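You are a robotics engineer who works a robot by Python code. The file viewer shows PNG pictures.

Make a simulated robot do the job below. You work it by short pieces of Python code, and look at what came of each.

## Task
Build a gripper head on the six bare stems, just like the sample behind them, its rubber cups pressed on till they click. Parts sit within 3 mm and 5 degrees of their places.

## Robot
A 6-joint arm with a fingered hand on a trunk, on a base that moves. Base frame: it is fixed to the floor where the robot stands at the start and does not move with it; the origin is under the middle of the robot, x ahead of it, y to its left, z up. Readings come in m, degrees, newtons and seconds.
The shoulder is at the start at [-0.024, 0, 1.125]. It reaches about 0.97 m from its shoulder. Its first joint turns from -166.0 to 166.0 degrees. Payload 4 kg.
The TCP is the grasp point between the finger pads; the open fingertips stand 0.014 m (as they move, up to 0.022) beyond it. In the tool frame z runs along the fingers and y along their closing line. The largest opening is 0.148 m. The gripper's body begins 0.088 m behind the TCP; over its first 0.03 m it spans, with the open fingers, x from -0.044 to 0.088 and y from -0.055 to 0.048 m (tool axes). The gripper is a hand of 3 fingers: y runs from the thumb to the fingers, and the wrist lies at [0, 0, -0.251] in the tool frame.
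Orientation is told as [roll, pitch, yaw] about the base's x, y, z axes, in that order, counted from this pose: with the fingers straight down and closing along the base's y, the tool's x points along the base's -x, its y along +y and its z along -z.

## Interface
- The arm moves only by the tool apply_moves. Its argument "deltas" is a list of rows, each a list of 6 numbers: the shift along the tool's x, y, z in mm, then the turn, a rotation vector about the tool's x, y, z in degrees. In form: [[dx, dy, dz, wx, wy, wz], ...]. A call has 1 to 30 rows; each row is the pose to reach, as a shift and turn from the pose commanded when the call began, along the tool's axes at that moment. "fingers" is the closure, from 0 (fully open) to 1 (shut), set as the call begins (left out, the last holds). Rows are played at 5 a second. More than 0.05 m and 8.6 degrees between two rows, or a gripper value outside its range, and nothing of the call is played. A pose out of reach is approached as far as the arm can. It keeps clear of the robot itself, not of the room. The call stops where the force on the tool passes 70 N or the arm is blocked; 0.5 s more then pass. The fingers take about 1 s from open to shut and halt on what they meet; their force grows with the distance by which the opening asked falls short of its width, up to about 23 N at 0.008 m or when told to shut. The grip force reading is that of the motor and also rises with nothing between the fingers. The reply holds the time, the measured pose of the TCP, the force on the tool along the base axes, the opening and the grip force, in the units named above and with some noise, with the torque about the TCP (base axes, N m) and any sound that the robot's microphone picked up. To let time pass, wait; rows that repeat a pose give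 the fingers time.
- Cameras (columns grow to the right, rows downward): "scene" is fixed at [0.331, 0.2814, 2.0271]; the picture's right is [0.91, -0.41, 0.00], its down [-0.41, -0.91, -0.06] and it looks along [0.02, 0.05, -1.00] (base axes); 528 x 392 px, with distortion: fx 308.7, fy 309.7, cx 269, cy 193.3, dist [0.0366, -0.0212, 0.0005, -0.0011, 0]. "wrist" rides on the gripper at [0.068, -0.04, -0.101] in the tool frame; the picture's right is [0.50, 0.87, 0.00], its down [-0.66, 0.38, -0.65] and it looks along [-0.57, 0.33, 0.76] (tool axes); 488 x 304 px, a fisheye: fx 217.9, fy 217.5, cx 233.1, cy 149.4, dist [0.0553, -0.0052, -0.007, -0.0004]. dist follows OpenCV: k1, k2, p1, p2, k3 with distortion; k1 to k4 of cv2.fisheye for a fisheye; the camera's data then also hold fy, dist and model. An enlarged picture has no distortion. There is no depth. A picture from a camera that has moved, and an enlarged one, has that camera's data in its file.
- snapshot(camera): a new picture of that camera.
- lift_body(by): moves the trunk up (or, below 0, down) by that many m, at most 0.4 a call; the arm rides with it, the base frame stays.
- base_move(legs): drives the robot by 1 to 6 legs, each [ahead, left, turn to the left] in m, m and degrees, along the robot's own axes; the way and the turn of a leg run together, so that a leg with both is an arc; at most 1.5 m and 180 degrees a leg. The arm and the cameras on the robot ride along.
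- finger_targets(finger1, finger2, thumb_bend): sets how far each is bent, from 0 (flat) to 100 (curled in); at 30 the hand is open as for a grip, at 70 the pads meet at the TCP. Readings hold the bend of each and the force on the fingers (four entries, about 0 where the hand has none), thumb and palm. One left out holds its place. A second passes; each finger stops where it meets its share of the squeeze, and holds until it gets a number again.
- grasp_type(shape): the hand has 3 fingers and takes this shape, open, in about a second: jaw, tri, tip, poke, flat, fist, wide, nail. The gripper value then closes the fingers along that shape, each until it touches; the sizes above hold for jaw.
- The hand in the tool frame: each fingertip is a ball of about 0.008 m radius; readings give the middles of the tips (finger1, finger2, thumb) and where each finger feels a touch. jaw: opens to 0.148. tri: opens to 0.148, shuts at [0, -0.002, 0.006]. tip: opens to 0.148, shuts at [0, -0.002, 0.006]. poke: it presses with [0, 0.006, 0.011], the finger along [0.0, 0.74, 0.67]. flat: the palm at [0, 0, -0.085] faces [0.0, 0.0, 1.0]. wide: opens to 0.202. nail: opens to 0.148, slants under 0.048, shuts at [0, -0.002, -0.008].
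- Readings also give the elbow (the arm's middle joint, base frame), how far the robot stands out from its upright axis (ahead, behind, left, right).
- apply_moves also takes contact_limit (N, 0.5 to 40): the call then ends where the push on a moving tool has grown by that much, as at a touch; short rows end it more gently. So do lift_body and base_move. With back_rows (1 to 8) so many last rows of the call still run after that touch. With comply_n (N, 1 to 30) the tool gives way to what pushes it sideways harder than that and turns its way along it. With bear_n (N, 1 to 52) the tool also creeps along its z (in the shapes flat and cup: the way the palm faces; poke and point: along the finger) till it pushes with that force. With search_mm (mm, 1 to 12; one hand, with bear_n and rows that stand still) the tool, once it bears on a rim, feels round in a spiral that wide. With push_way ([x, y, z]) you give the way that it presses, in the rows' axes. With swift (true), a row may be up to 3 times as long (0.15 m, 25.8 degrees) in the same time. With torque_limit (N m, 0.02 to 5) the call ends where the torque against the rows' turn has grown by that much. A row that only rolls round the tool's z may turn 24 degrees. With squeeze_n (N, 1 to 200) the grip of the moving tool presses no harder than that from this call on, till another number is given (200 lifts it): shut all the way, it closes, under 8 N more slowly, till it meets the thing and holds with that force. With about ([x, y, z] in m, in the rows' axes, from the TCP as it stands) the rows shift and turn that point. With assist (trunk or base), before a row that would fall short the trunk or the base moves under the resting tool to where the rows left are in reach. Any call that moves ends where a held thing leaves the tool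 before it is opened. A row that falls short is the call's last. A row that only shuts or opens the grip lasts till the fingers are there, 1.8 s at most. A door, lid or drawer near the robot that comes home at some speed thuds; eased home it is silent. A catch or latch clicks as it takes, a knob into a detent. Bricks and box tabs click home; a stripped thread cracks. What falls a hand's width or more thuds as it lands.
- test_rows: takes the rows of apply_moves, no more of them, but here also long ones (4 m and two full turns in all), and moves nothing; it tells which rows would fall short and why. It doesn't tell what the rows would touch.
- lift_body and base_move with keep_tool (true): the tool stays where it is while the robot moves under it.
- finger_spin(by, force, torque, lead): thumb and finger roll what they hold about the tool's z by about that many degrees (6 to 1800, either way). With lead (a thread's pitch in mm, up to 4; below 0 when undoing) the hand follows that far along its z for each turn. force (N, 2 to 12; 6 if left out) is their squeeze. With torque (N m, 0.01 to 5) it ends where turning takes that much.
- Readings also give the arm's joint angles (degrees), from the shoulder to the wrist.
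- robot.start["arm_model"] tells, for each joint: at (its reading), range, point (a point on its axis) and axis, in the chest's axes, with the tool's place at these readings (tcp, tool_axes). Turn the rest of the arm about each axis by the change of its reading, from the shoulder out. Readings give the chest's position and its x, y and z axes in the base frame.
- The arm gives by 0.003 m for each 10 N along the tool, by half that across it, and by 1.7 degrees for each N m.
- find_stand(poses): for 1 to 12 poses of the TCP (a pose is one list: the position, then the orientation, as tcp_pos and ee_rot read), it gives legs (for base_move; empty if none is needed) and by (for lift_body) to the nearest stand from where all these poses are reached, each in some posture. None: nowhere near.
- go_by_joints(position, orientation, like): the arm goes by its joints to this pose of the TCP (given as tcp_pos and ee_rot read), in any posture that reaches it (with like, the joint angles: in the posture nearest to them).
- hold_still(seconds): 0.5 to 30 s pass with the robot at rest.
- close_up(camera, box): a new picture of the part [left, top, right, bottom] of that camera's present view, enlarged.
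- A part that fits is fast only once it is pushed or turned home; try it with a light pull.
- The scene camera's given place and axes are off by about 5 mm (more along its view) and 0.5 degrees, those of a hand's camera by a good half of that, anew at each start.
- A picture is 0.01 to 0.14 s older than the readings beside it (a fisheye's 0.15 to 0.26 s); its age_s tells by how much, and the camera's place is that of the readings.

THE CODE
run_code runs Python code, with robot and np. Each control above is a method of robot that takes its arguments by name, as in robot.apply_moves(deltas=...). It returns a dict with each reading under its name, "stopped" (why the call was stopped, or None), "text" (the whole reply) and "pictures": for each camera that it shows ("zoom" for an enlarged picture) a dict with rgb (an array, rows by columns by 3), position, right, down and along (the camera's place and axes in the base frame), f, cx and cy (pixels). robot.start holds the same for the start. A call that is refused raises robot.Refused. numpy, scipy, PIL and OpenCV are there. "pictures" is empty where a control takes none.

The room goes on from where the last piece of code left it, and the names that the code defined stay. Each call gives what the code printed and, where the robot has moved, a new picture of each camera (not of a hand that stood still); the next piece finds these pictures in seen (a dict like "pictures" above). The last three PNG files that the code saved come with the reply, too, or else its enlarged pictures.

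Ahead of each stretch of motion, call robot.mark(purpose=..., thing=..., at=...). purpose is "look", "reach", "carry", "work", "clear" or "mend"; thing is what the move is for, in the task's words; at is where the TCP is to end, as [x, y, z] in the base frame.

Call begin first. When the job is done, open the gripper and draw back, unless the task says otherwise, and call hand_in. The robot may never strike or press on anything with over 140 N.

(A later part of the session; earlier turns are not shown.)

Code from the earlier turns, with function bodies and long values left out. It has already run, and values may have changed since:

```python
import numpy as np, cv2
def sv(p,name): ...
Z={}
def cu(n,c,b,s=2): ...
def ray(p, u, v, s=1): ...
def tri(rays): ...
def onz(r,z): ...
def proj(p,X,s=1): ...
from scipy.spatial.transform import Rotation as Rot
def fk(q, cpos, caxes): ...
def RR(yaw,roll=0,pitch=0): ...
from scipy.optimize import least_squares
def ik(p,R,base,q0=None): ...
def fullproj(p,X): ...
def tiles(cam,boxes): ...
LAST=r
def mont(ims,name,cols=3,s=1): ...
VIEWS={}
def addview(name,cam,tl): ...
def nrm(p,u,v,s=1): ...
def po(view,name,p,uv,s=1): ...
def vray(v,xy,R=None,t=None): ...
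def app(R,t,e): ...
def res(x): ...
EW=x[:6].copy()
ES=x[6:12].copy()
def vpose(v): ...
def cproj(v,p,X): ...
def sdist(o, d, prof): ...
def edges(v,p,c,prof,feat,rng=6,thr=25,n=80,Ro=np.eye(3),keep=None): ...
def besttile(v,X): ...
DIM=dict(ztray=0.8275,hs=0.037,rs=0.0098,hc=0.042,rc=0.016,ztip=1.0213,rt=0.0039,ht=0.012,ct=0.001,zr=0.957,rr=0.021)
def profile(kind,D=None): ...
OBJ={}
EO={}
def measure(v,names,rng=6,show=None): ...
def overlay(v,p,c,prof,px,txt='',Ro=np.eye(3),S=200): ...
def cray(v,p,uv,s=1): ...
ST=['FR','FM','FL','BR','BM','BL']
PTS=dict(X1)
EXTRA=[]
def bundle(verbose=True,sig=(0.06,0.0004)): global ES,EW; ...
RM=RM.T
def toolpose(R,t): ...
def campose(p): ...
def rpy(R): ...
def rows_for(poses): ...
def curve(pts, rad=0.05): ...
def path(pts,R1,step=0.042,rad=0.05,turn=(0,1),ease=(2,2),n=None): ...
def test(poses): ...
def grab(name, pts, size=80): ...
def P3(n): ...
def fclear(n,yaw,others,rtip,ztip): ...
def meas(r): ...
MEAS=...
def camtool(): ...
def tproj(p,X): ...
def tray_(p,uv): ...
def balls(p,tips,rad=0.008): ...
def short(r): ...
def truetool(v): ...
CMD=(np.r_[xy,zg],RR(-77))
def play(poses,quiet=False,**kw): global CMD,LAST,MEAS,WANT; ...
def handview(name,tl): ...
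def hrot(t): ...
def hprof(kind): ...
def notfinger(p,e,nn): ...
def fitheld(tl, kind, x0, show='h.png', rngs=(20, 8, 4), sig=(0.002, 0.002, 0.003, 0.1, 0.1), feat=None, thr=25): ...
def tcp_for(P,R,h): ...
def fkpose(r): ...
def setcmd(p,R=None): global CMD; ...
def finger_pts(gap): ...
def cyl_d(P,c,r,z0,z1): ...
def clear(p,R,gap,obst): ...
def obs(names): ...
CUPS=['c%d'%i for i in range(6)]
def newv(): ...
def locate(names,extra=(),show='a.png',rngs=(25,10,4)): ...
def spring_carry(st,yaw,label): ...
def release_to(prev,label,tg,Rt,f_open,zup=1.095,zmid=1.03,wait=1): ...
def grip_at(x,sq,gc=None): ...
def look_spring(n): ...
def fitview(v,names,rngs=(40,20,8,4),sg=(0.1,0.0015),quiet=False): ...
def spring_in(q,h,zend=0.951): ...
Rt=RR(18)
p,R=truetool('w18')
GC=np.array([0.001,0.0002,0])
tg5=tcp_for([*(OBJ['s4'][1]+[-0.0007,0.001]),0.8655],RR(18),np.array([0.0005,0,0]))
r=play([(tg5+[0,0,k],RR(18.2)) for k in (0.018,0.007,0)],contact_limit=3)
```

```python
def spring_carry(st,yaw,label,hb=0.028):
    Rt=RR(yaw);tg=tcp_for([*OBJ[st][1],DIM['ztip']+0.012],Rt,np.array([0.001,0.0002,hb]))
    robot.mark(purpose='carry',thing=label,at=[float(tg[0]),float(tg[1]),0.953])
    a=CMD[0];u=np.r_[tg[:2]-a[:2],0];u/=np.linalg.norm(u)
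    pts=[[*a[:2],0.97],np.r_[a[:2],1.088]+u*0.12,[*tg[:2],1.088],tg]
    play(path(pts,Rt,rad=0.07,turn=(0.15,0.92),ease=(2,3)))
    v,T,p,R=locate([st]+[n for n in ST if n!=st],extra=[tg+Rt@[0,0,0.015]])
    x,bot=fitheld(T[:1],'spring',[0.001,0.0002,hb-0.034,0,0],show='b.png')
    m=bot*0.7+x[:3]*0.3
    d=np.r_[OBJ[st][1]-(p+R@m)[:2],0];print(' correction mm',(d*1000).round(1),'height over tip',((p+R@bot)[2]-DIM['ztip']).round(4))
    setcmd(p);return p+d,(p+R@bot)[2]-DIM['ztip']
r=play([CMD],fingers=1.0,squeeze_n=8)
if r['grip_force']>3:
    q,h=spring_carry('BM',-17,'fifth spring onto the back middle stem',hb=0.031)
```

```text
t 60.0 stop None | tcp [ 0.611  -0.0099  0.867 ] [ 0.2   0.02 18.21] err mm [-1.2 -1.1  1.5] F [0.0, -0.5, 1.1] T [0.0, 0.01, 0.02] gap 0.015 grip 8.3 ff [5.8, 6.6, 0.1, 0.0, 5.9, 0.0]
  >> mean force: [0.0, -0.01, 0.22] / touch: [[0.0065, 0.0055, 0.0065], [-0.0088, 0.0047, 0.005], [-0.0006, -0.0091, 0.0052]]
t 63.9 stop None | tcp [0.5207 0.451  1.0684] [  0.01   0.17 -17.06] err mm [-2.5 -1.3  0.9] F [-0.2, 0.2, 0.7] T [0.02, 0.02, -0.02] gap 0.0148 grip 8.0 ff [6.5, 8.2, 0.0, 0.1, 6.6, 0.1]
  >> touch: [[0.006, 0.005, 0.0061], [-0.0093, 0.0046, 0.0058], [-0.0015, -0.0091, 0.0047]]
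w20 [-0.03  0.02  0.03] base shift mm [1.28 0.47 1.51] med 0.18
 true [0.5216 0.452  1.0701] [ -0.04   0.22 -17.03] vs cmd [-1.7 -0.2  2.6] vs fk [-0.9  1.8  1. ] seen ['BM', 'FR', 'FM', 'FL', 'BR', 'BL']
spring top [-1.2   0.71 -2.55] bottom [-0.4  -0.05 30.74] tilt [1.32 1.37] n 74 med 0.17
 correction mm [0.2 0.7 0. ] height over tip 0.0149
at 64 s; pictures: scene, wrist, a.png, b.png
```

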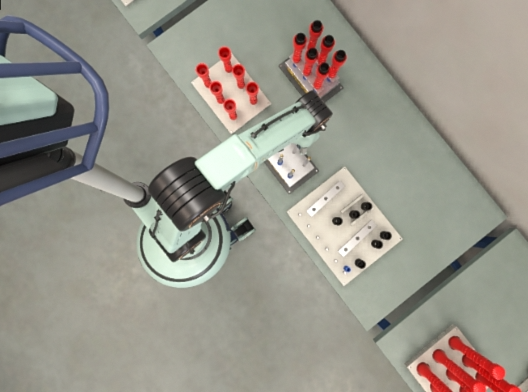

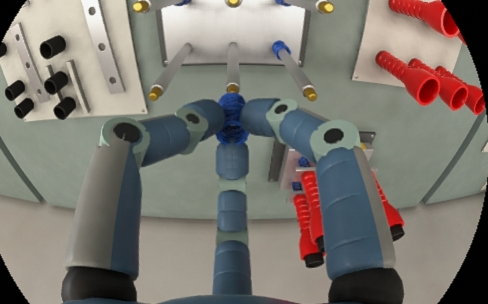

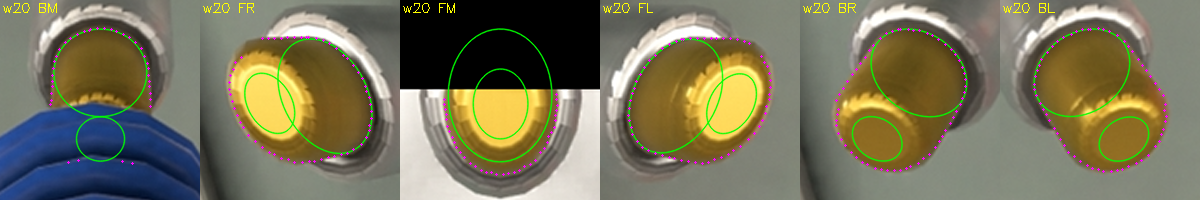

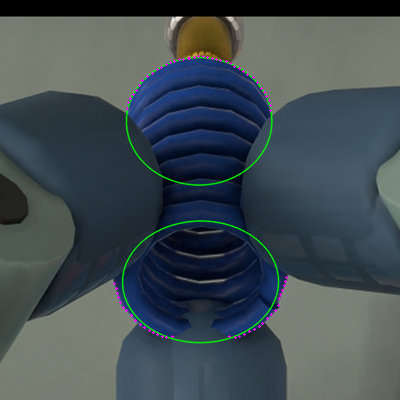

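```python
ok=spring_in(q,h,0.953)
if ok:
    ZS=DIM['ztray']+DIM['hs']-0.010+0.006
    Rt=RR(15);tg=tcp_for([*OBJ['s5'][1],ZS+0.002],Rt,GC)
    r=release_to('fifth spring','sixth spring',tg,Rt,0.78);print('fk',fkpose(r)[0])
    x=look_spring('s5');cu('c','scene',[245,125,333,190],1);
```

```text
t 65.6 stop None | tcp [0.5207 0.4508 1.0358] [  0.04   0.14 -17.09] err mm [-1.1 -1.9 -1.4] F [1.1, 0.7, 0.0] T [0.0, -0.01, 0.0] gap 0.0148 grip 7.9 ff [6.4, 8.3, 0.0, 0.1, 6.6, 0.0]
  >> touch: [[0.0062, 0.0051, 0.0064], [-0.0095, 0.0052, 0.0062], [-0.0014, -0.0087, 0.0047]]
t 67.6 stop None | tcp [0.5216 0.4517 0.9516] [  0.04   0.17 -17.05] err mm [-0.2 -1.  -1.4] F [-2.2, -4.1, -0.4] T [-0.05, 0.03, -0.02] gap 0.0152 grip 8.4 ff [5.8, 7.7, 0.1, 0.1, 8.6, 0.0]
  >> touch: [[0.0074, 0.0049, 0.0066], [-0.0094, 0.0045, 0.0049], [-0.0009, -0.0104, 0.0061]]
t 70.0 stop None | tcp [0.5213 0.4517 0.9501] [  0.12   0.17 -17.04] err mm [-0.4 -1.  -2.9] F [-0.8, 0.4, 0.7] T [0.03, -0.01, -0.02] gap 0.0332 grip 0.1 ff [0.1, 0.0, 0.0, 0.1, 0.0, 0.0]
  >> mean force: [-0.18, -0.48, 0.12]
t 74.6 stop None | tcp [ 0.5198 -0.0275  0.8614] [ 0.16 -0.19 14.93] err mm [-1.3  0.4 -3. ] F [0.0, -0.2, -0.2] T [-0.03, -0.01, -0.02] gap 0.0332 grip 0.0 ff [0.0, 0.1, 0.1, 0.1, 0.0, 0.1]
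fk [ 0.5209 -0.0281  0.8611]
spring top [ 0.09 -0.87 -6.16] bottom [ 0.01 -1.05 27.15] tilt [ 0.31 -0.14] n 136 med 0.23
at 75 s; pictures: scene, wrist, b.png, c.png
```

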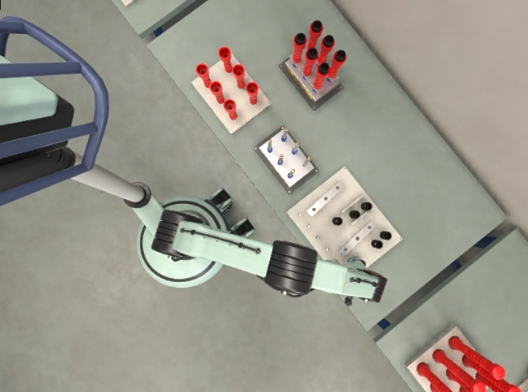

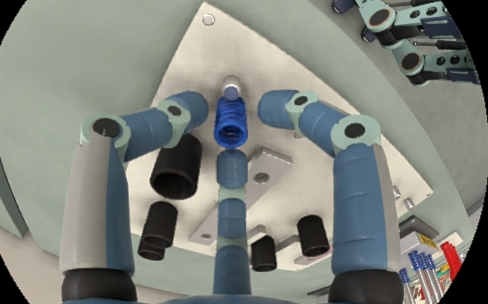

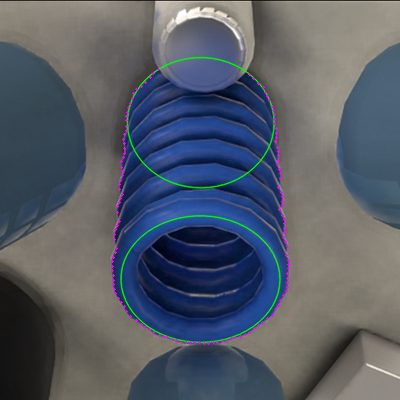

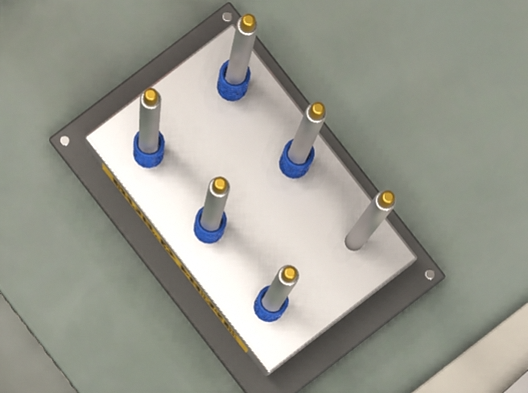

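```python
r=play([CMD],fingers=1.0,squeeze_n=8)
if r['grip_force']>3:
    q,h=spring_carry('BR',-5,'sixth spring onto the back right stem',hb=0.027)
```

```text
t 76.1 stop None | tcp [ 0.5198 -0.0275  0.8618] [ 0.14 -0.21 14.93] err mm [-1.3  0.5 -2.6] F [-0.8, -0.3, 0.0] T [-0.02, -0.01, 0.0] gap 0.0152 grip 7.9 ff [7.1, 6.4, 0.0, 0.1, 6.4, 0.0]
  >> mean force: [0.18, -0.24, -0.06] / touch: [[0.0084, 0.0052, 0.0061], [-0.0079, 0.0044, 0.0044], [0.0004, -0.0076, 0.0048]]
t 79.7 stop None | tcp [0.5359 0.3894 1.0613] [ 0.12  0.19 -4.68] err mm [-1.3 -2.5 -2.2] F [0.4, 0.7, -0.6] T [-0.01, 0.01, 0.0] gap 0.0153 grip 7.8 ff [7.2, 6.3, 0.1, 0.0, 6.2, 0.0]
  >> touch: [[0.0092, 0.0044, 0.0064], [-0.0088, 0.0057, 0.0055], [0.0007, -0.0083, 0.0052]]
w22 [-0.08 -0.08  0.03] base shift mm [1.17 2.37 1.88] med 0.23
 true [0.5369 0.3914 1.0634] [ 0.05  0.18 -4.74] vs cmd [-0.3 -0.5 -0.1] vs fk [-1.4  1.9  0.2] seen ['BR', 'FR', 'FM', 'FL', 'BM', 'BL']
spring top [ 0.53  1.64 -7.93] bottom [ 0.55  1.35 25.38] tilt [0.5  0.04] n 92 med 0.21
 correction mm [-0.2 -0.7  0. ] height over tip 0.0135
at 80 s; pictures: scene, wrist, a.png, b.png
```

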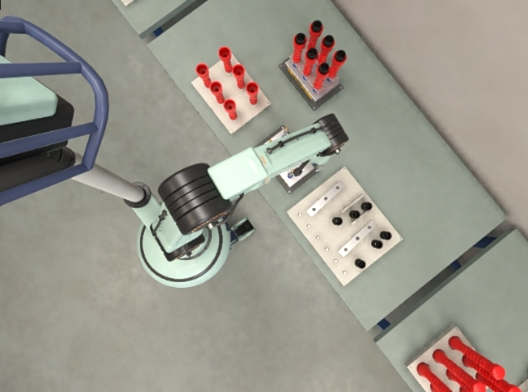

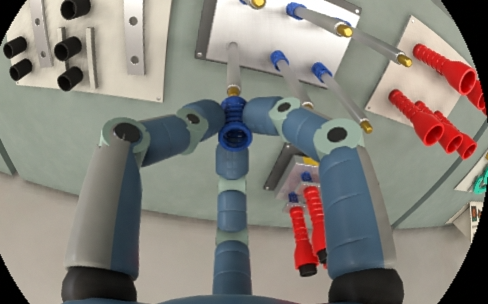

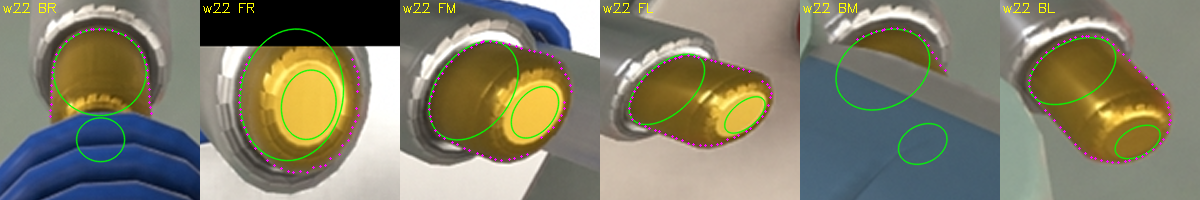

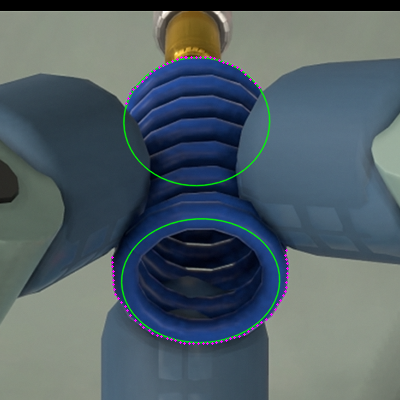

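```python
ok=spring_in(q,h,0.953)
zb=PTS['h1b'][2];print(zb,DIM['ztray'])
C=np.array([onz(cray('s',Z['trayA'],p,2),zb) for p in [(333,481),(389,542),(740,219),(685,162)]]);print(C,np.linalg.norm(C-np.roll(C,1,0),axis=1))
for b in '12':
    a,m,c=[PTS['h'+b+k] for k in 'abc'];print(m,(a+m+c)/3,np.linalg.norm(c-a),np.degrees(np.arctan2(*(c-a)[1::-1])))
if ok:
    a,m,c=[PTS['h1'+k] for k in 'abc'];yb=np.degrees(np.arctan2(*(c-a)[1::-1]));Rt=RR(yb)
    BOFF=np.array([-0.021,-0.008,0])
    tg=tcp_for([*m[:2],0.925],Rt,BOFF);print(tg)
    robot.mark(purpose='clear',thing='sixth spring',at=[float(CMD[0][0]),float(CMD[0][1]),1.07])
    play([CMD],fingers=0.76)
    robot.mark(purpose='reach',thing='first bar',at=[float(tg[0]),float(tg[1]),0.84])
    r=play(path([[*CMD[0][:2],1.09],[*tg[:2],1.06],tg],Rt,rad=0.05,ease=(2,3),turn=(0.4,0.9)))
    cu('c','scene',[245,125,333,190],1)
    r=robot.grasp_type(shape='nail');print(r['text']);LAST=r
```

```text
t 81.4 stop None | tcp [0.5369 0.3896 1.031 ] [ 0.18  0.18 -5.17] err mm [ 0.2 -1.1 -0.9] F [0.8, 0.1, -0.5] T [-0.01, 0.01, 0.01] gap 0.0151 grip 7.9 ff [6.9, 6.7, 0.1, 0.0, 6.2, 0.0]
  >> touch: [[0.009, 0.0056, 0.0061], [-0.0084, 0.0057, 0.0044], [0.0, -0.008, 0.0053]]
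t 82.7 stop None | tcp [0.5366 0.3896 0.9526] [ 0.18  0.11 -5.15] err mm [-0.1 -1.1 -0.4] F [0.4, -0.8, 0.4] T [-0.02, 0.03, 0.0] gap 0.0153 grip 5.6 ff [5.9, 5.4, 0.0, 0.1, 5.4, 0.0]
  >> touch: [[0.0084, 0.0051, 0.0061], [-0.0081, 0.0056, 0.005], [0.0008, -0.0084, 0.0056]]
0.8388908750885196 0.8320883972336207
[[0.4745 0.2309 0.8389]
 [0.4836 0.2022 0.8389]
 [0.6515 0.2554 0.8389]
 [0.6422 0.2829 0.8389]] [0.1756 0.0301 0.1761 0.029 ]
[0.5629 0.2427 0.8389] [0.5628 0.2427 0.8389] 0.12437484251144129 17.189301993884857
[0.6073 0.0549 0.8388] [0.6074 0.0551 0.8388] 0.12491357461389777 17.630986709859528
[0.5404 0.2441 0.925 ]
t 83.9 stop None | tcp [0.5366 0.3898 0.9527] [ 0.18  0.11 -5.15] err mm [-0.  -0.9 -0.3] F [-0.1, -0.9, -0.1] T [-0.03, -0.02, -0.01] gap 0.0357 grip 0.2 ff [0.1, 0.0, 0.0, 0.1, 0.0, 0.0]
  >> mean force: [0.0, -0.18, -0.1]
t 86.8 stop None | tcp [0.5406 0.2437 0.9227] [ 0.01 -0.06 17.16] err mm [ 0.1 -0.4 -2.3] F [-0.4, 0.6, -0.3] T [0.02, 0.0, 0.02] gap 0.0358 grip 0.0 ff [0.0, 0.0, 0.0, 0.0, 0.0, 0.1]
time_s: 87.7
tcp_pos: [0.5411, 0.2436, 0.9241]
ee_rot: [0.0, -0.1, 17.0]
ft_force: [0.4, -0.7, 0.0]
wrist_torque: [-0.03, -0.01, -0.06]
finger_gap: 0.1407
grip_force: 0.0
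shape: nail
bend: [30.0, 31.0, 32.0]
finger forces: [0.0, 0.0, 0.0, 0.0, 0.0, 0.1]
fingertips: [[0.0701, 0.041, 0.0074], [-0.0697, 0.0401, 0.0068], [0.0004, -0.0805, 0.0058]]
joint angles: [25.2, 25.0, 0.0, 110.3, 5.3, 37.9, -123.0]
elbow: [0.307, 0.3052, 1.424]
trunk travel left (down, up): [-0.275, 0.042]
robot x, y, heading: [0.1033, 0.3384, 13.4]
stands out: [0.484, 0.278, 0.355, 0.288]
chest position: [0.0499, 0.3302, 1.1302]
chest axes: [[0.9648, 0.2272, -0.1322], [-0.2292, 0.9734, 0.0], [0.1287, 0.0303, 0.9912]]
at 88 s; pictures: scene, wrist, c.png
```

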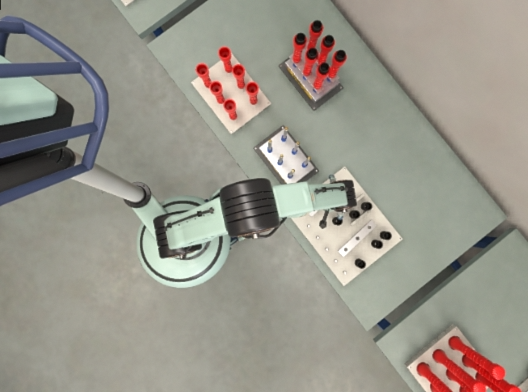

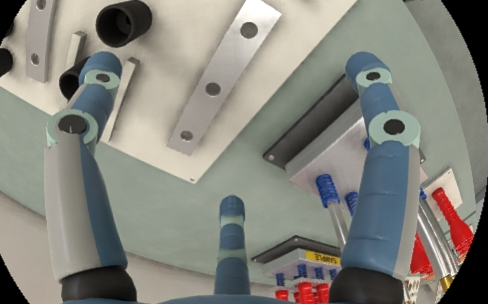

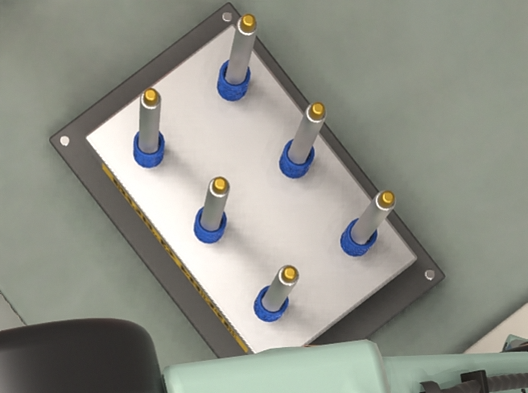

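```python
MEAS=meas(LAST)
vb=newv();TB=grab(vb,[PTS['h1'+k] for k in 'abc'],size=70);mont(TB,'a.png',3)
print(vb,MEAS[0])
robot.mark(purpose='reach',thing='first bar',at=[float(tg[0]),float(tg[1]),0.84])
r=play(path([[*tg[:2],0.868]],Rt,step=0.016,ease=(1,2)),fingers=0.62);print(r['fingertips'],r['bend'])
vb2=newv();TB2=grab(vb2,[PTS['h1'+k] for k in 'abc'],size=80);mont(TB2,'b.png',3)
FT2=tiles('wrist',[[130,60,230,160],[240,55,340,155],[182,120,282,220]]);mont([balls(p,r['fingertips']) for p in FT2],'c.png',3)
```

```text
w23 [0.5407 0.2437 0.9233]
t 89.2 stop None | tcp [0.5402 0.244  0.8674] [ 0.   -0.12 17.02] err mm [-0.2 -0.1 -0.6] F [0.4, 0.7, 0.7] T [-0.02, -0.01, -0.02] gap 0.068 grip 1.0 ff [0.1, 0.0, 0.0, 0.0, 0.0, 0.0]
[[0.0322, 0.0184, -0.0022], [-0.0321, 0.018, -0.0018], [-0.0004, -0.0471, 0.0057]] [56.0, 56.0, 49.0]
at 89 s; pictures: scene, wrist, a.png, b.png, c.png
```

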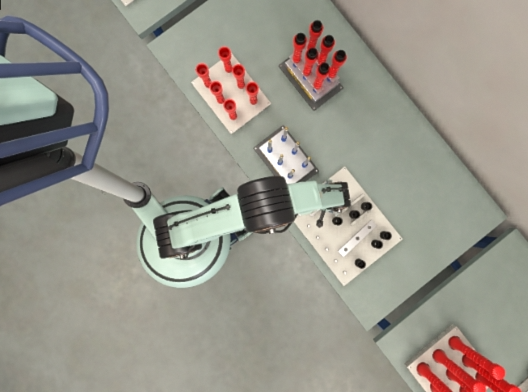

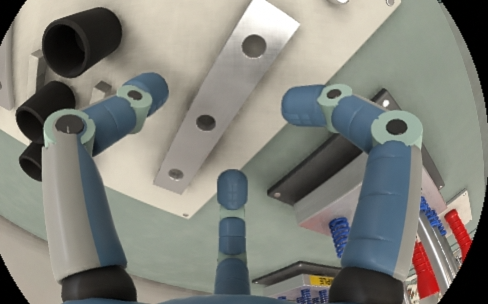

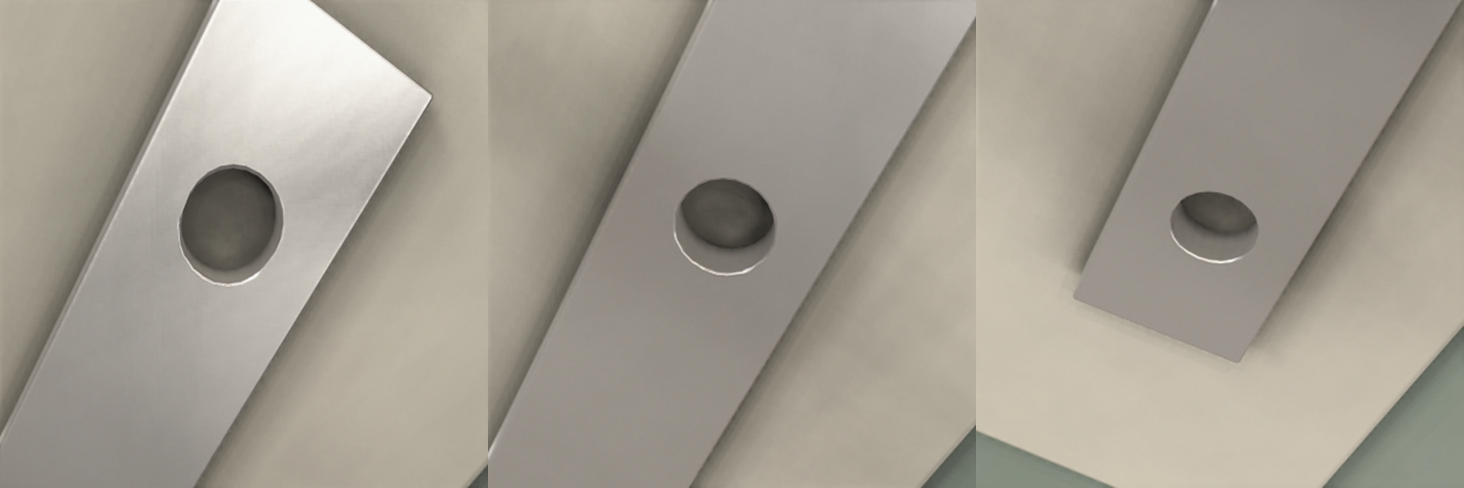

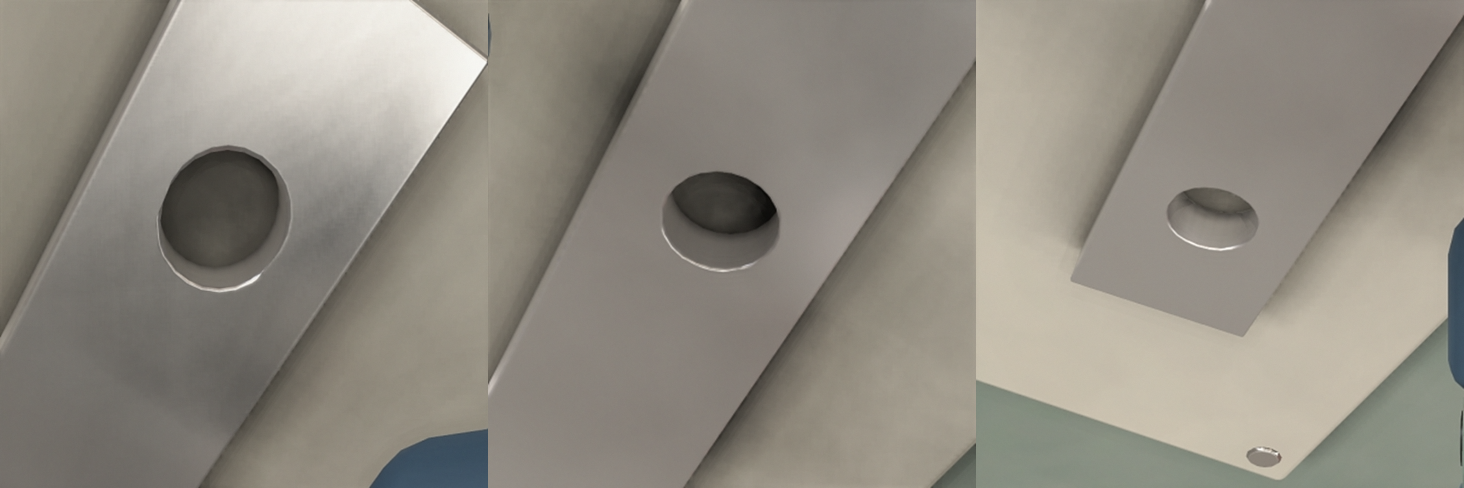

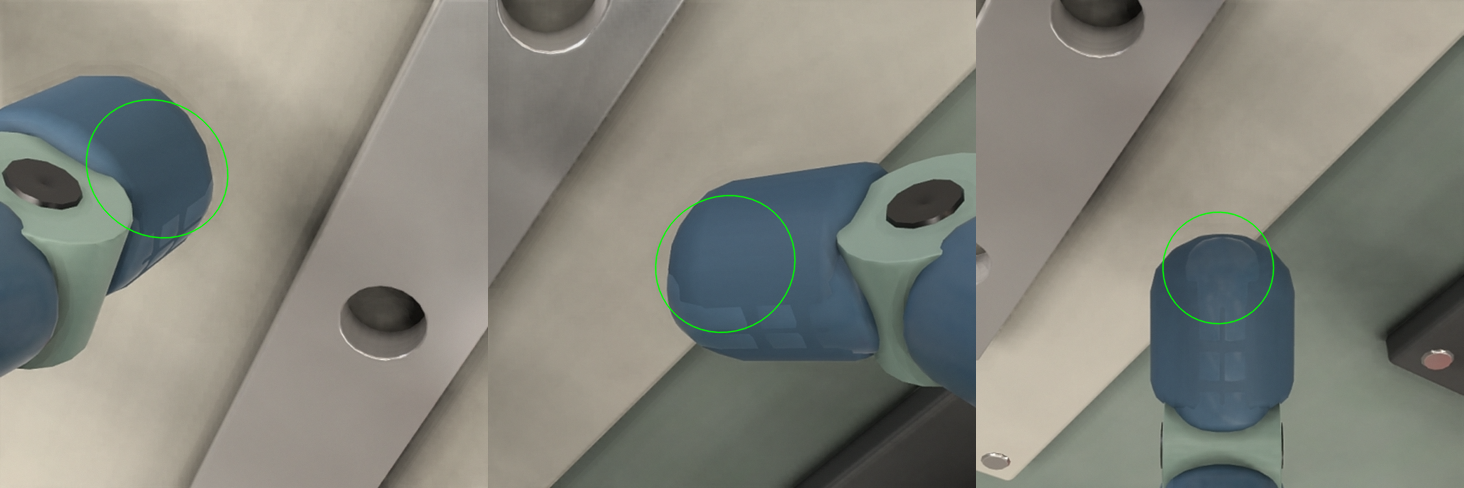

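```python
print(robot.test_rows(deltas=[[0,0,0,0,0,0]])['text'])
print(LAST['text'])
print([np.array(LAST['tcp_pos'])+CMD[1]@np.array(f) for f in LAST['fingertips']])
# bar points in tool frame, from the lower view
def hit(p,uv,z):
    o,d=tray_(p,uv);return o+d*(z-o[2])/d[2]
pts=[(0,(225,218)),(1,(721-488,221)),(2,(1213-976,218))]
for z in (0.026,0.028,0.030):
    H=np.array([hit(TB2[k],uv,z) for k,uv in pts]);print(z,H[:,:2].ravel(),np.linalg.norm(np.diff(H,axis=0),axis=1))
z=0.028
print('corners',hit(TB2[2],(1071-976,281),z),hit(TB2[2],(1244-976,336),z),hit(TB2[0],(487,62),z))
print('hole dia',np.linalg.norm(hit(TB2[1],(662-488,219),z)-hit(TB2[1],(780-488,223),z)))
a=hit(TB2[1],(721-488,271),z);o,d=tray_(TB2[1],(721-488,233));k=((a-o)[:2]@d[:2])/(d[:2]@d[:2]);print('thickness',(o+k*d-a))
```

```text
every row is in reach
fingertips at the last pose, as now bent (base frame): [[0.505, 0.252, 0.869], [0.565, 0.27, 0.869], [0.553, 0.207, 0.865]]
time_s: 89.2
tcp_pos: [0.5394, 0.2432, 0.8674]
ee_rot: [0.0, -0.1, 17.0]
ft_force: [0.4, 0.7, 0.7]
wrist_torque: [-0.02, -0.01, -0.02]
finger_gap: 0.068
grip_force: 1.0
shape: nail
bend: [56.0, 56.0, 49.0]
finger forces: [0.1, 0.0, 0.0, 0.0, 0.0, 0.0]
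fingertips: [[0.0322, 0.0184, -0.0022], [-0.0321, 0.018, -0.0018], [-0.0004, -0.0471, 0.0057]]
joint angles: [24.7, 31.5, 0.0, 110.8, 6.3, 30.9, -123.7]
elbow: [0.3395, 0.299, 1.3953]
joints allow a turn about the tool's z of: [290.0, -50.0]
trunk travel left (down, up): [-0.275, 0.042]
robot x, y, heading: [0.1033, 0.3384, 13.4]
stands out: [0.476, 0.278, 0.355, 0.275]
chest position: [0.0498, 0.3302, 1.1302]
chest axes: [[0.9648, 0.2272, -0.1322], [-0.2292, 0.9734, 0.0], [0.1287, 0.0303, 0.9912]]
[array([0.5032, 0.2513, 0.8696]), array([0.5647, 0.2699, 0.8692]), array([0.5537, 0.1983, 0.8617])]
0.026 [ 0.0424 -0.0101 -0.02   -0.0099 -0.0819 -0.0097] [0.0624 0.0619]
0.028 [ 0.0421 -0.0097 -0.0213 -0.0095 -0.0842 -0.0093] [0.0633 0.0629]
0.03 [ 0.0417 -0.0093 -0.0226 -0.0091 -0.0865 -0.0088] [0.0643 0.0639]
corners [-0.1106 -0.0241  0.028 ] [-0.1101  0.006   0.028 ] [0.0677 0.0052 0.028 ]
hole dia 0.014300802628267894
thickness [-0.0002 -0.0007  0.0081]
at 89 s; pictures: scene, wrist
```

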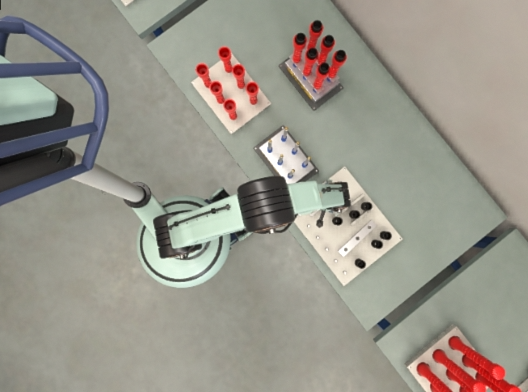

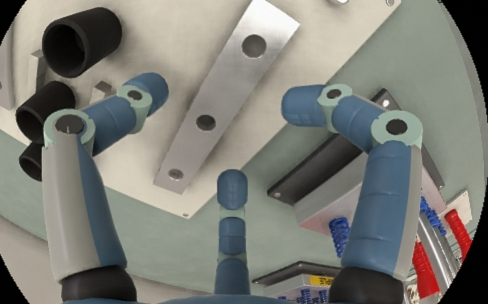

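```python
FT3=tiles('wrist',[[100,55,180,135],[280,55,360,135],[35,90,115,170],[355,90,435,170]]);mont(FT3,'a.png',2)
print([t['age_s'] for t in FT3],[t['position'] for t in FT3],FT2[0]['position'],FT2[0]['age_s'])
```

```text
[0.206, 0.206, 0.206, 0.206] [array([0.4875, 0.1872, 0.9683]), array([0.4875, 0.1872, 0.9683]), array([0.4875, 0.1872, 0.9683]), array([0.4875, 0.1872, 0.9683])] [0.4875 0.1872 0.9683] 0.206
at 89 s; pictures: a.png
```

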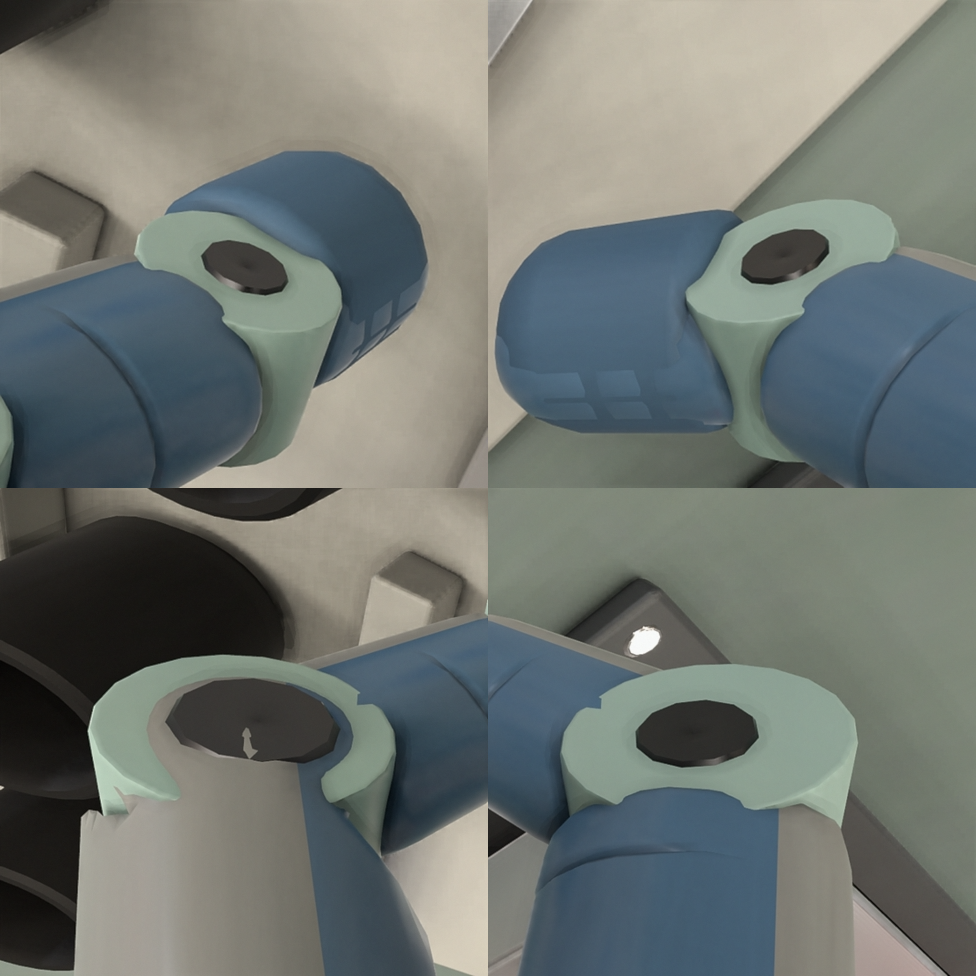

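```python
q=CMD[0]+CMD[1]@[0,-0.0008,0]
r=play([(q+[0,0,-k],CMD[1]) for k in (0.008,0.016)],contact_limit=3);print(r['fingertips'],r['bend'])
print(robot.test_rows(deltas=[[0,0,0,0,0,0]])['text'])
FT2=tiles('wrist',[[130,60,230,160],[240,55,340,155],[182,120,282,220]]);mont([balls(p,r['fingertips']) for p in FT2],'c.png',3)
```

```text
t 90.5 stop None | tcp [0.5413 0.2437 0.8503] [-0.01 -0.01 17.  ] err mm [ 0.7  0.3 -1.7] F [0.5, 0.2, 0.4] T [-0.04, -0.01, 0.01] gap 0.0557 grip 0.0 ff [0.0, 0.0, 0.0, 0.0, 0.0, 0.1]
[[0.031, 0.0174, -0.0041], [-0.0314, 0.018, -0.0038], [-0.0002, -0.0366, -0.0035]] [57.0, 57.0, 46.0]
every row is in reach
fingertips at the last pose, as now bent (base frame): [[0.506, 0.251, 0.854], [0.566, 0.27, 0.854], [0.552, 0.209, 0.853]]
at 90 s; pictures: scene, wrist, c.png
```

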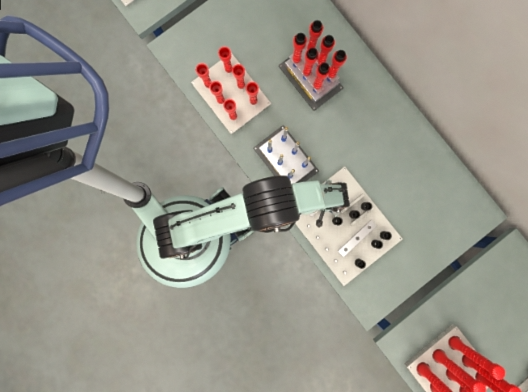

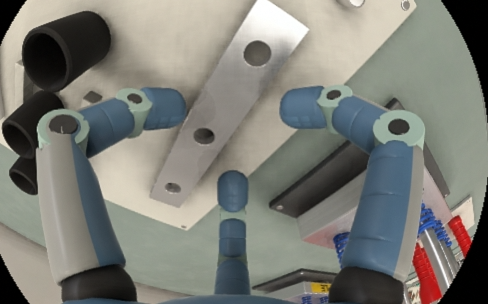

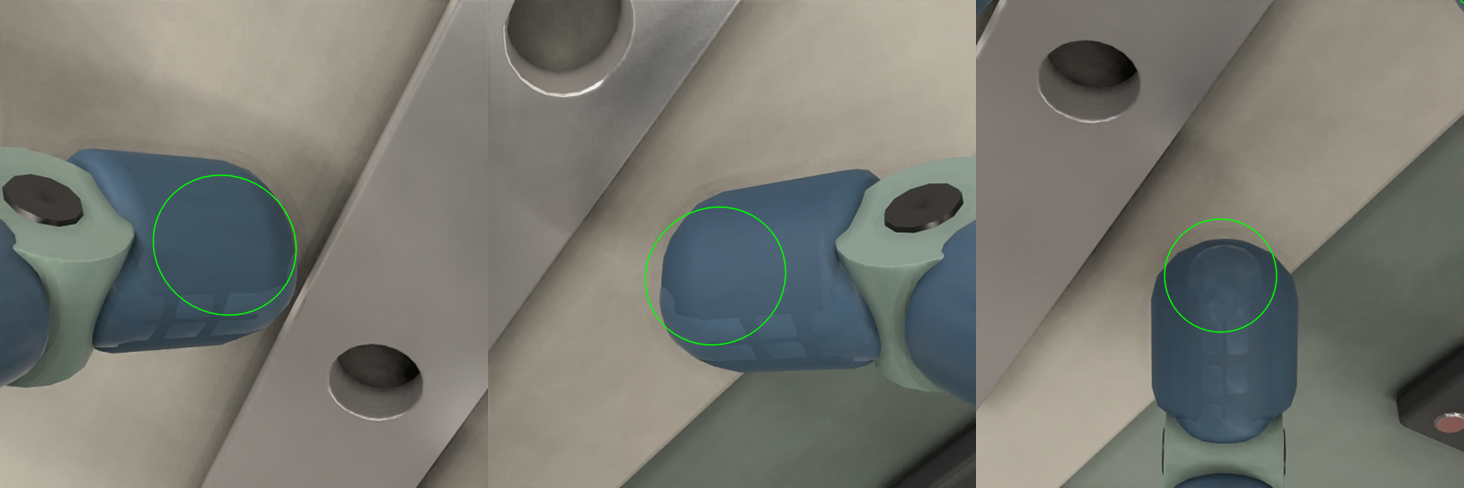

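```python
for z in (0.008,0.009,0.010):
    a,b=hit(FT2[0],(376,382),z),hit(FT2[1],(569-488,31),z);print(a,b,np.linalg.norm(a-b))
yc=(a[1]+b[1])/2
q=CMD[0]+CMD[1]@[0,yc+0.009,0];print('shift',yc+0.009)
r=play([(q+[0,0,-k],CMD[1]) for k in (0.003,0.007,0.010,0.013,0.016,0.018)],contact_limit=3);print(r['fingertips'],r['bend'])
```

```text
[-0.0181 -0.0101  0.008 ] [ 0.0426 -0.0101  0.008 ] 0.060764184920615055
[-0.0189 -0.0098  0.009 ] [ 0.0425 -0.0099  0.009 ] 0.06132087339511177
[-0.0196 -0.0096  0.01  ] [ 0.0423 -0.0096  0.01  ] 0.06187756186960848
shift -0.0006144300736699963
t 92.5 stop stopped in row 6: the force on the tool changed by as much as was asked; the commanded pose now lies on the row's line, as far along as the tool got | tcp [0.5416 0.242  0.8339] [-0.01 -0.07 16.98] err mm [ 0.7 -0.8 -0.1] F [-0.6, -0.2, 0.4] T [-0.06, -0.01, 0.01] gap 0.0556 grip 0.0 ff [0.1, 0.0, 0.0, 0.1, 0.7, 0.0]
  >> touch: [-, -, [0.0006, -0.0342, 0.0056]] / stopped in row 6: the force on the tool changed by as much as was asked; the commanded pose now lies on the row's line, as far along as the tool got
[[0.031, 0.0174, -0.0041], [-0.0314, 0.018, -0.0038], [-0.0002, -0.0366, -0.0035]] [57.0, 57.0, 46.0]
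at 92 s; pictures: scene, wrist
```

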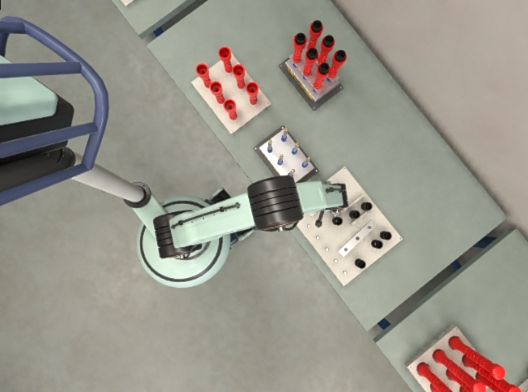

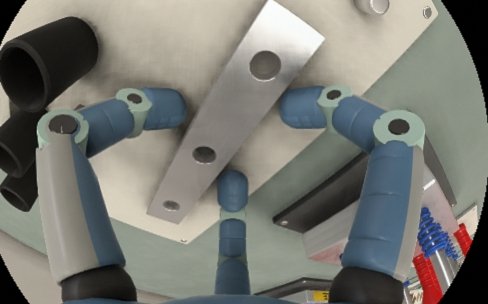

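```python
Rb=CMD[1]
r=play([CMD]*2,fingers=1.0,squeeze_n=10,bear_n=3);print(r['fingertips'],r['bend'])
FT2=tiles('wrist',[[150,65,230,145],[225,20,305,100],[165,115,245,195],[135,160,215,240],[240,70,320,150]]);mont(FT2,'c.png',3)
```

```text
t 95.1 stop None | tcp [0.5414 0.2427 0.8326] [-0.06 -0.11 16.98] err mm [-0.1  0.8 -1.3] F [1.1, -1.2, 2.6] T [-0.05, -0.02, -0.03] gap 0.0284 grip 4.7 ff [1.7, 4.8, 0.0, 0.1, 7.4, 0.1]
  >> mean force: [0.21, 0.25, 2.79] / touch: [[0.008, 0.0006, -0.0019], [-0.0044, 0.0011, -0.0001], [0.0007, -0.0296, -0.0025]]
[[0.0109, 0.0068, -0.0081], [-0.0058, 0.007, -0.008], [0.0004, -0.0342, -0.0067]] [73.0, 74.0, 48.0]
at 95 s; pictures: scene, wrist, c.png
```

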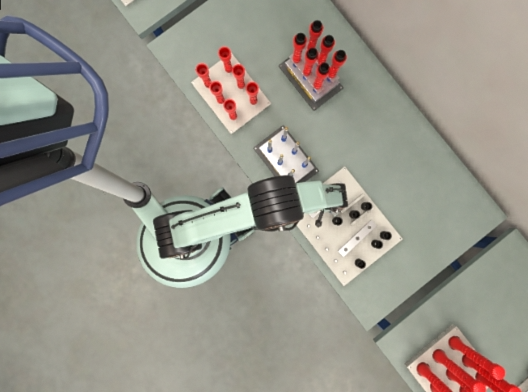

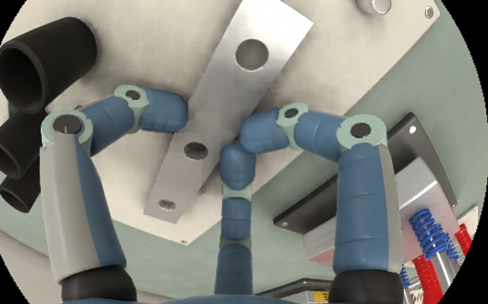

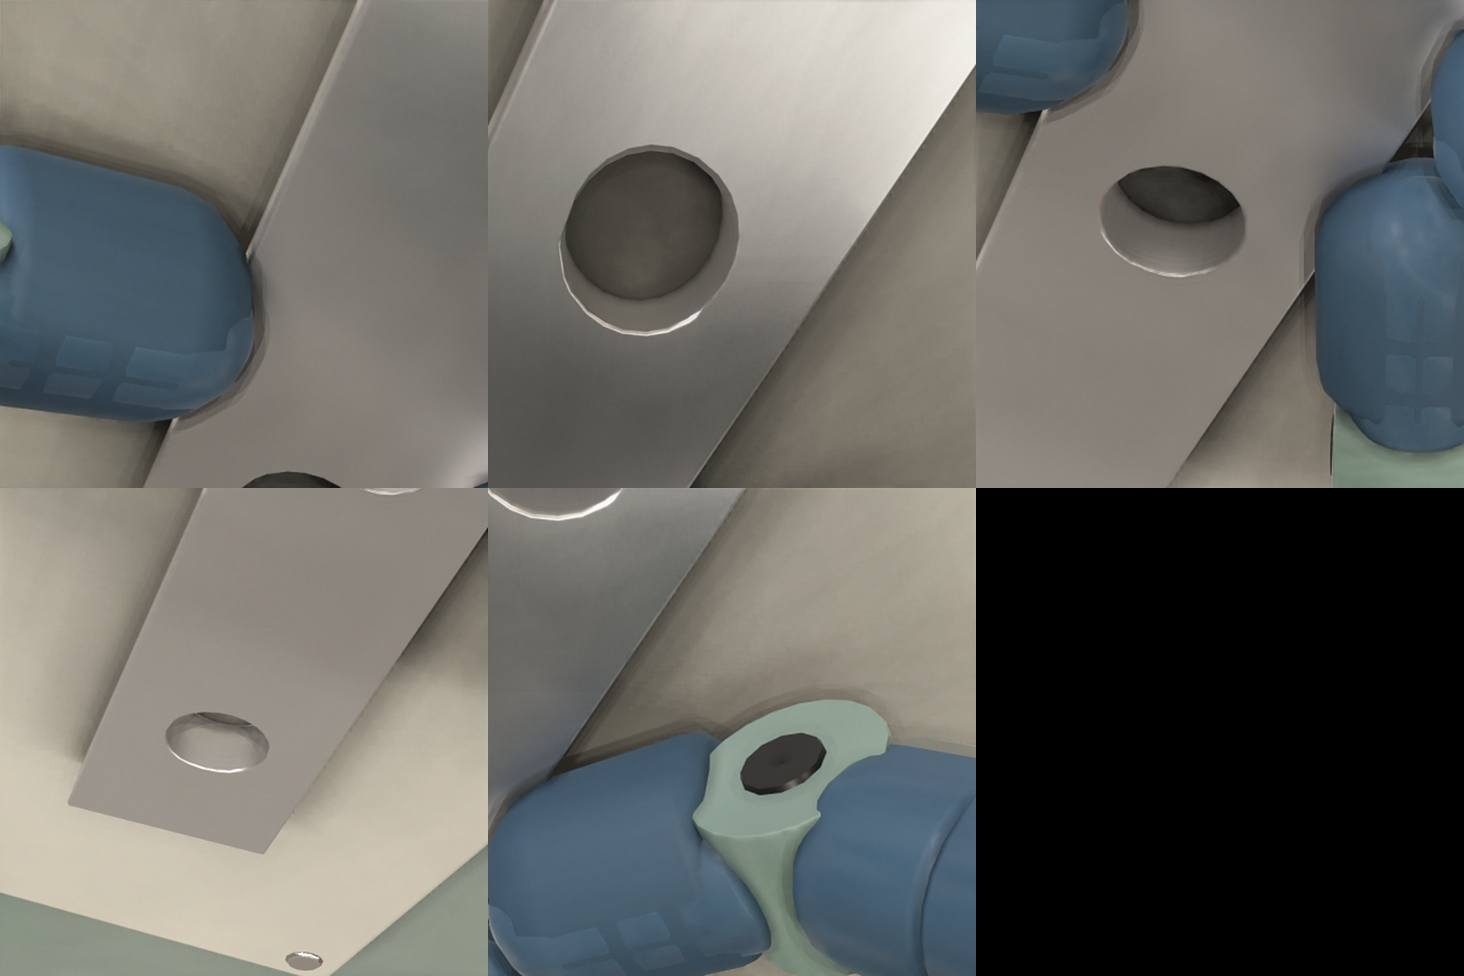

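```python
PITCH=0.06215
BARP={'n':(PITCH,0,0),'m':(0,0,0),'f':(-PITCH,0,0),'c--':(-0.088,-0.015,0),'c-+':(-0.088,0.015,0),'c++':(0.088,0.015,0),'c+-':(0.088,-0.015,0)}
def fitbar(obs,x0=(-0.02,-0.01,0,0,0,0),sg=(3,3,5)):
    # top face centre and turn in the tool frame
    def f(x):
        Rr=Rot.from_rotvec(x[3:]).as_matrix();o=[]
        for n,p,uv in obs: o+=list((tproj(p,x[:3]+Rr@BARP[n])[0]-uv)/1.5)
        return np.r_[o,np.degrees(x[3:])/sg]
    s=least_squares(f,np.array(x0,float),x_scale=0.001);sd=np.sqrt(np.diag(np.linalg.inv(s.jac.T@s.jac)))
    print('bar centre',(s.x[:3]*1000).round(2),'rot',np.degrees(s.x[3:]).round(2),'sd',(sd[:3]*1000).round(2),np.degrees(sd[3:]).round(2),'res',(s.fun[:-3]*1.5).round(1))
    return s.x
ob=[('n',FT2[1],(162,241)),('m',FT2[2],(198,221)),('f',FT2[3],(217,254)),('c--',FT2[3],(69,316)),('c-+',FT2[3],(264,365))]
xb=fitbar(ob)
xb=fitbar(ob,sg=(.2,.2,5))
```

```text
bar centre [-17.56 -13.67  -8.72] rot [ 0.    0.3  -2.23] sd [0.21 0.11 0.39] [0.62 0.23 0.08] res [-0.   0.2 -0.3 -0.1  1.1 -0.3 -1.9 -0.4  1.3  0.6]
bar centre [-17.68 -13.61  -8.46] rot [ 0.    0.13 -2.2 ] sd [0.17 0.1  0.28] [0.19 0.15 0.08] res [-0.2  0.4  0.1 -0.9  1.2 -0.3 -2.  -0.1  1.1  0.9]
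at 95 s; pictures: none, as the robot has not moved
```

```python
DZ=0.0043
EW=EW.copy();EW[3:]+=RM.T@np.array([0,0,DZ]);ES=ES.copy();ES[3:]+=VIEWS['s']['R'].T@np.array([0,0,-DZ])
for k in ('ztray','ztip','zr'): DIM[k]-=DZ
for n in PTS: PTS[n]=PTS[n]-[0,0,DZ]
ZT=DIM['ztray']
EXTRA.append(lambda ew,es,E,O,P,D:(D['ztray']-ZT)/0.0003)
xb=fitbar(ob,sg=(.2,.2,5))
Rn=CMD[1]@Rot.from_rotvec([0,0,xb[5]]).as_matrix();Rn=RR(rpy(Rn)[2]);bc=CMD[0]+CMD[1]@xb[:3];print(bc,rpy(Rn))
BOFF=np.array([-0.021,-0.0095,0]);tg=tcp_for([*bc[:2],0.860],Rn,BOFF)
robot.mark(purpose='mend',thing='first bar, new grip',at=[float(tg[0]),float(tg[1]),0.843])
r=play([(CMD[0]+[0,0,0.004],CMD[1]),(CMD[0]+[0,0,0.014],CMD[1]),((CMD[0]+tg)/2+[0,0,0.010],Rn),(tg,Rn)],fingers=0.58)
r=robot.finger_targets(finger1=55,finger2=55,thumb_bend=55);LAST=r;MEAS=meas(r);short(r);print(r['fingertips'],r['bend'])
print(robot.test_rows(deltas=[[0,0,0,0,0,0]])['text'])
```

```text
bar centre [-17.68 -13.61  -4.16] rot [ 0.    0.13 -2.2 ] sd [0.17 0.1  0.28] [0.19 0.15 0.08] res [-0.2  0.4  0.1 -0.9  1.2 -0.3 -2.  -0.1  1.1  0.9]
[0.5623 0.2349 0.8368] [ 0.      0.     19.1754]
t 96.4 stop None | tcp [0.5393 0.2365 0.8596] [-0.07 -0.11 19.37] err mm [-0.1 -0.5 -0.4] F [0.1, -0.3, -1.2] T [-0.01, -0.03, -0.01] gap 0.0623 grip 0.2 ff [0.1, 0.0, 0.0, 0.0, 0.0, 0.0]
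t 97.7 stop None | tcp [0.5391 0.2369 0.8599] [-0.05 -0.1  19.35] err mm [-0.2 -0.  -0.1] F [0.2, -0.2, -0.7] T [-0.01, -0.03, 0.02] gap 0.0461 grip 0.2 ff [0.1, 0.0, 0.0, 0.1, 0.0, 0.0]
  >> mean force: [0.06, 0.16, 0.12]
[[0.0303, 0.0179, 0.005], [-0.0295, 0.0179, 0.0044], [-0.0002, -0.0358, 0.0056]] [56.0, 56.0, 55.0]
every row is in reach
fingertips at the last pose, as now bent (base frame): [[0.506, 0.244, 0.854], [0.562, 0.263, 0.854], [0.552, 0.203, 0.853]]
at 98 s; pictures: scene, wrist
```

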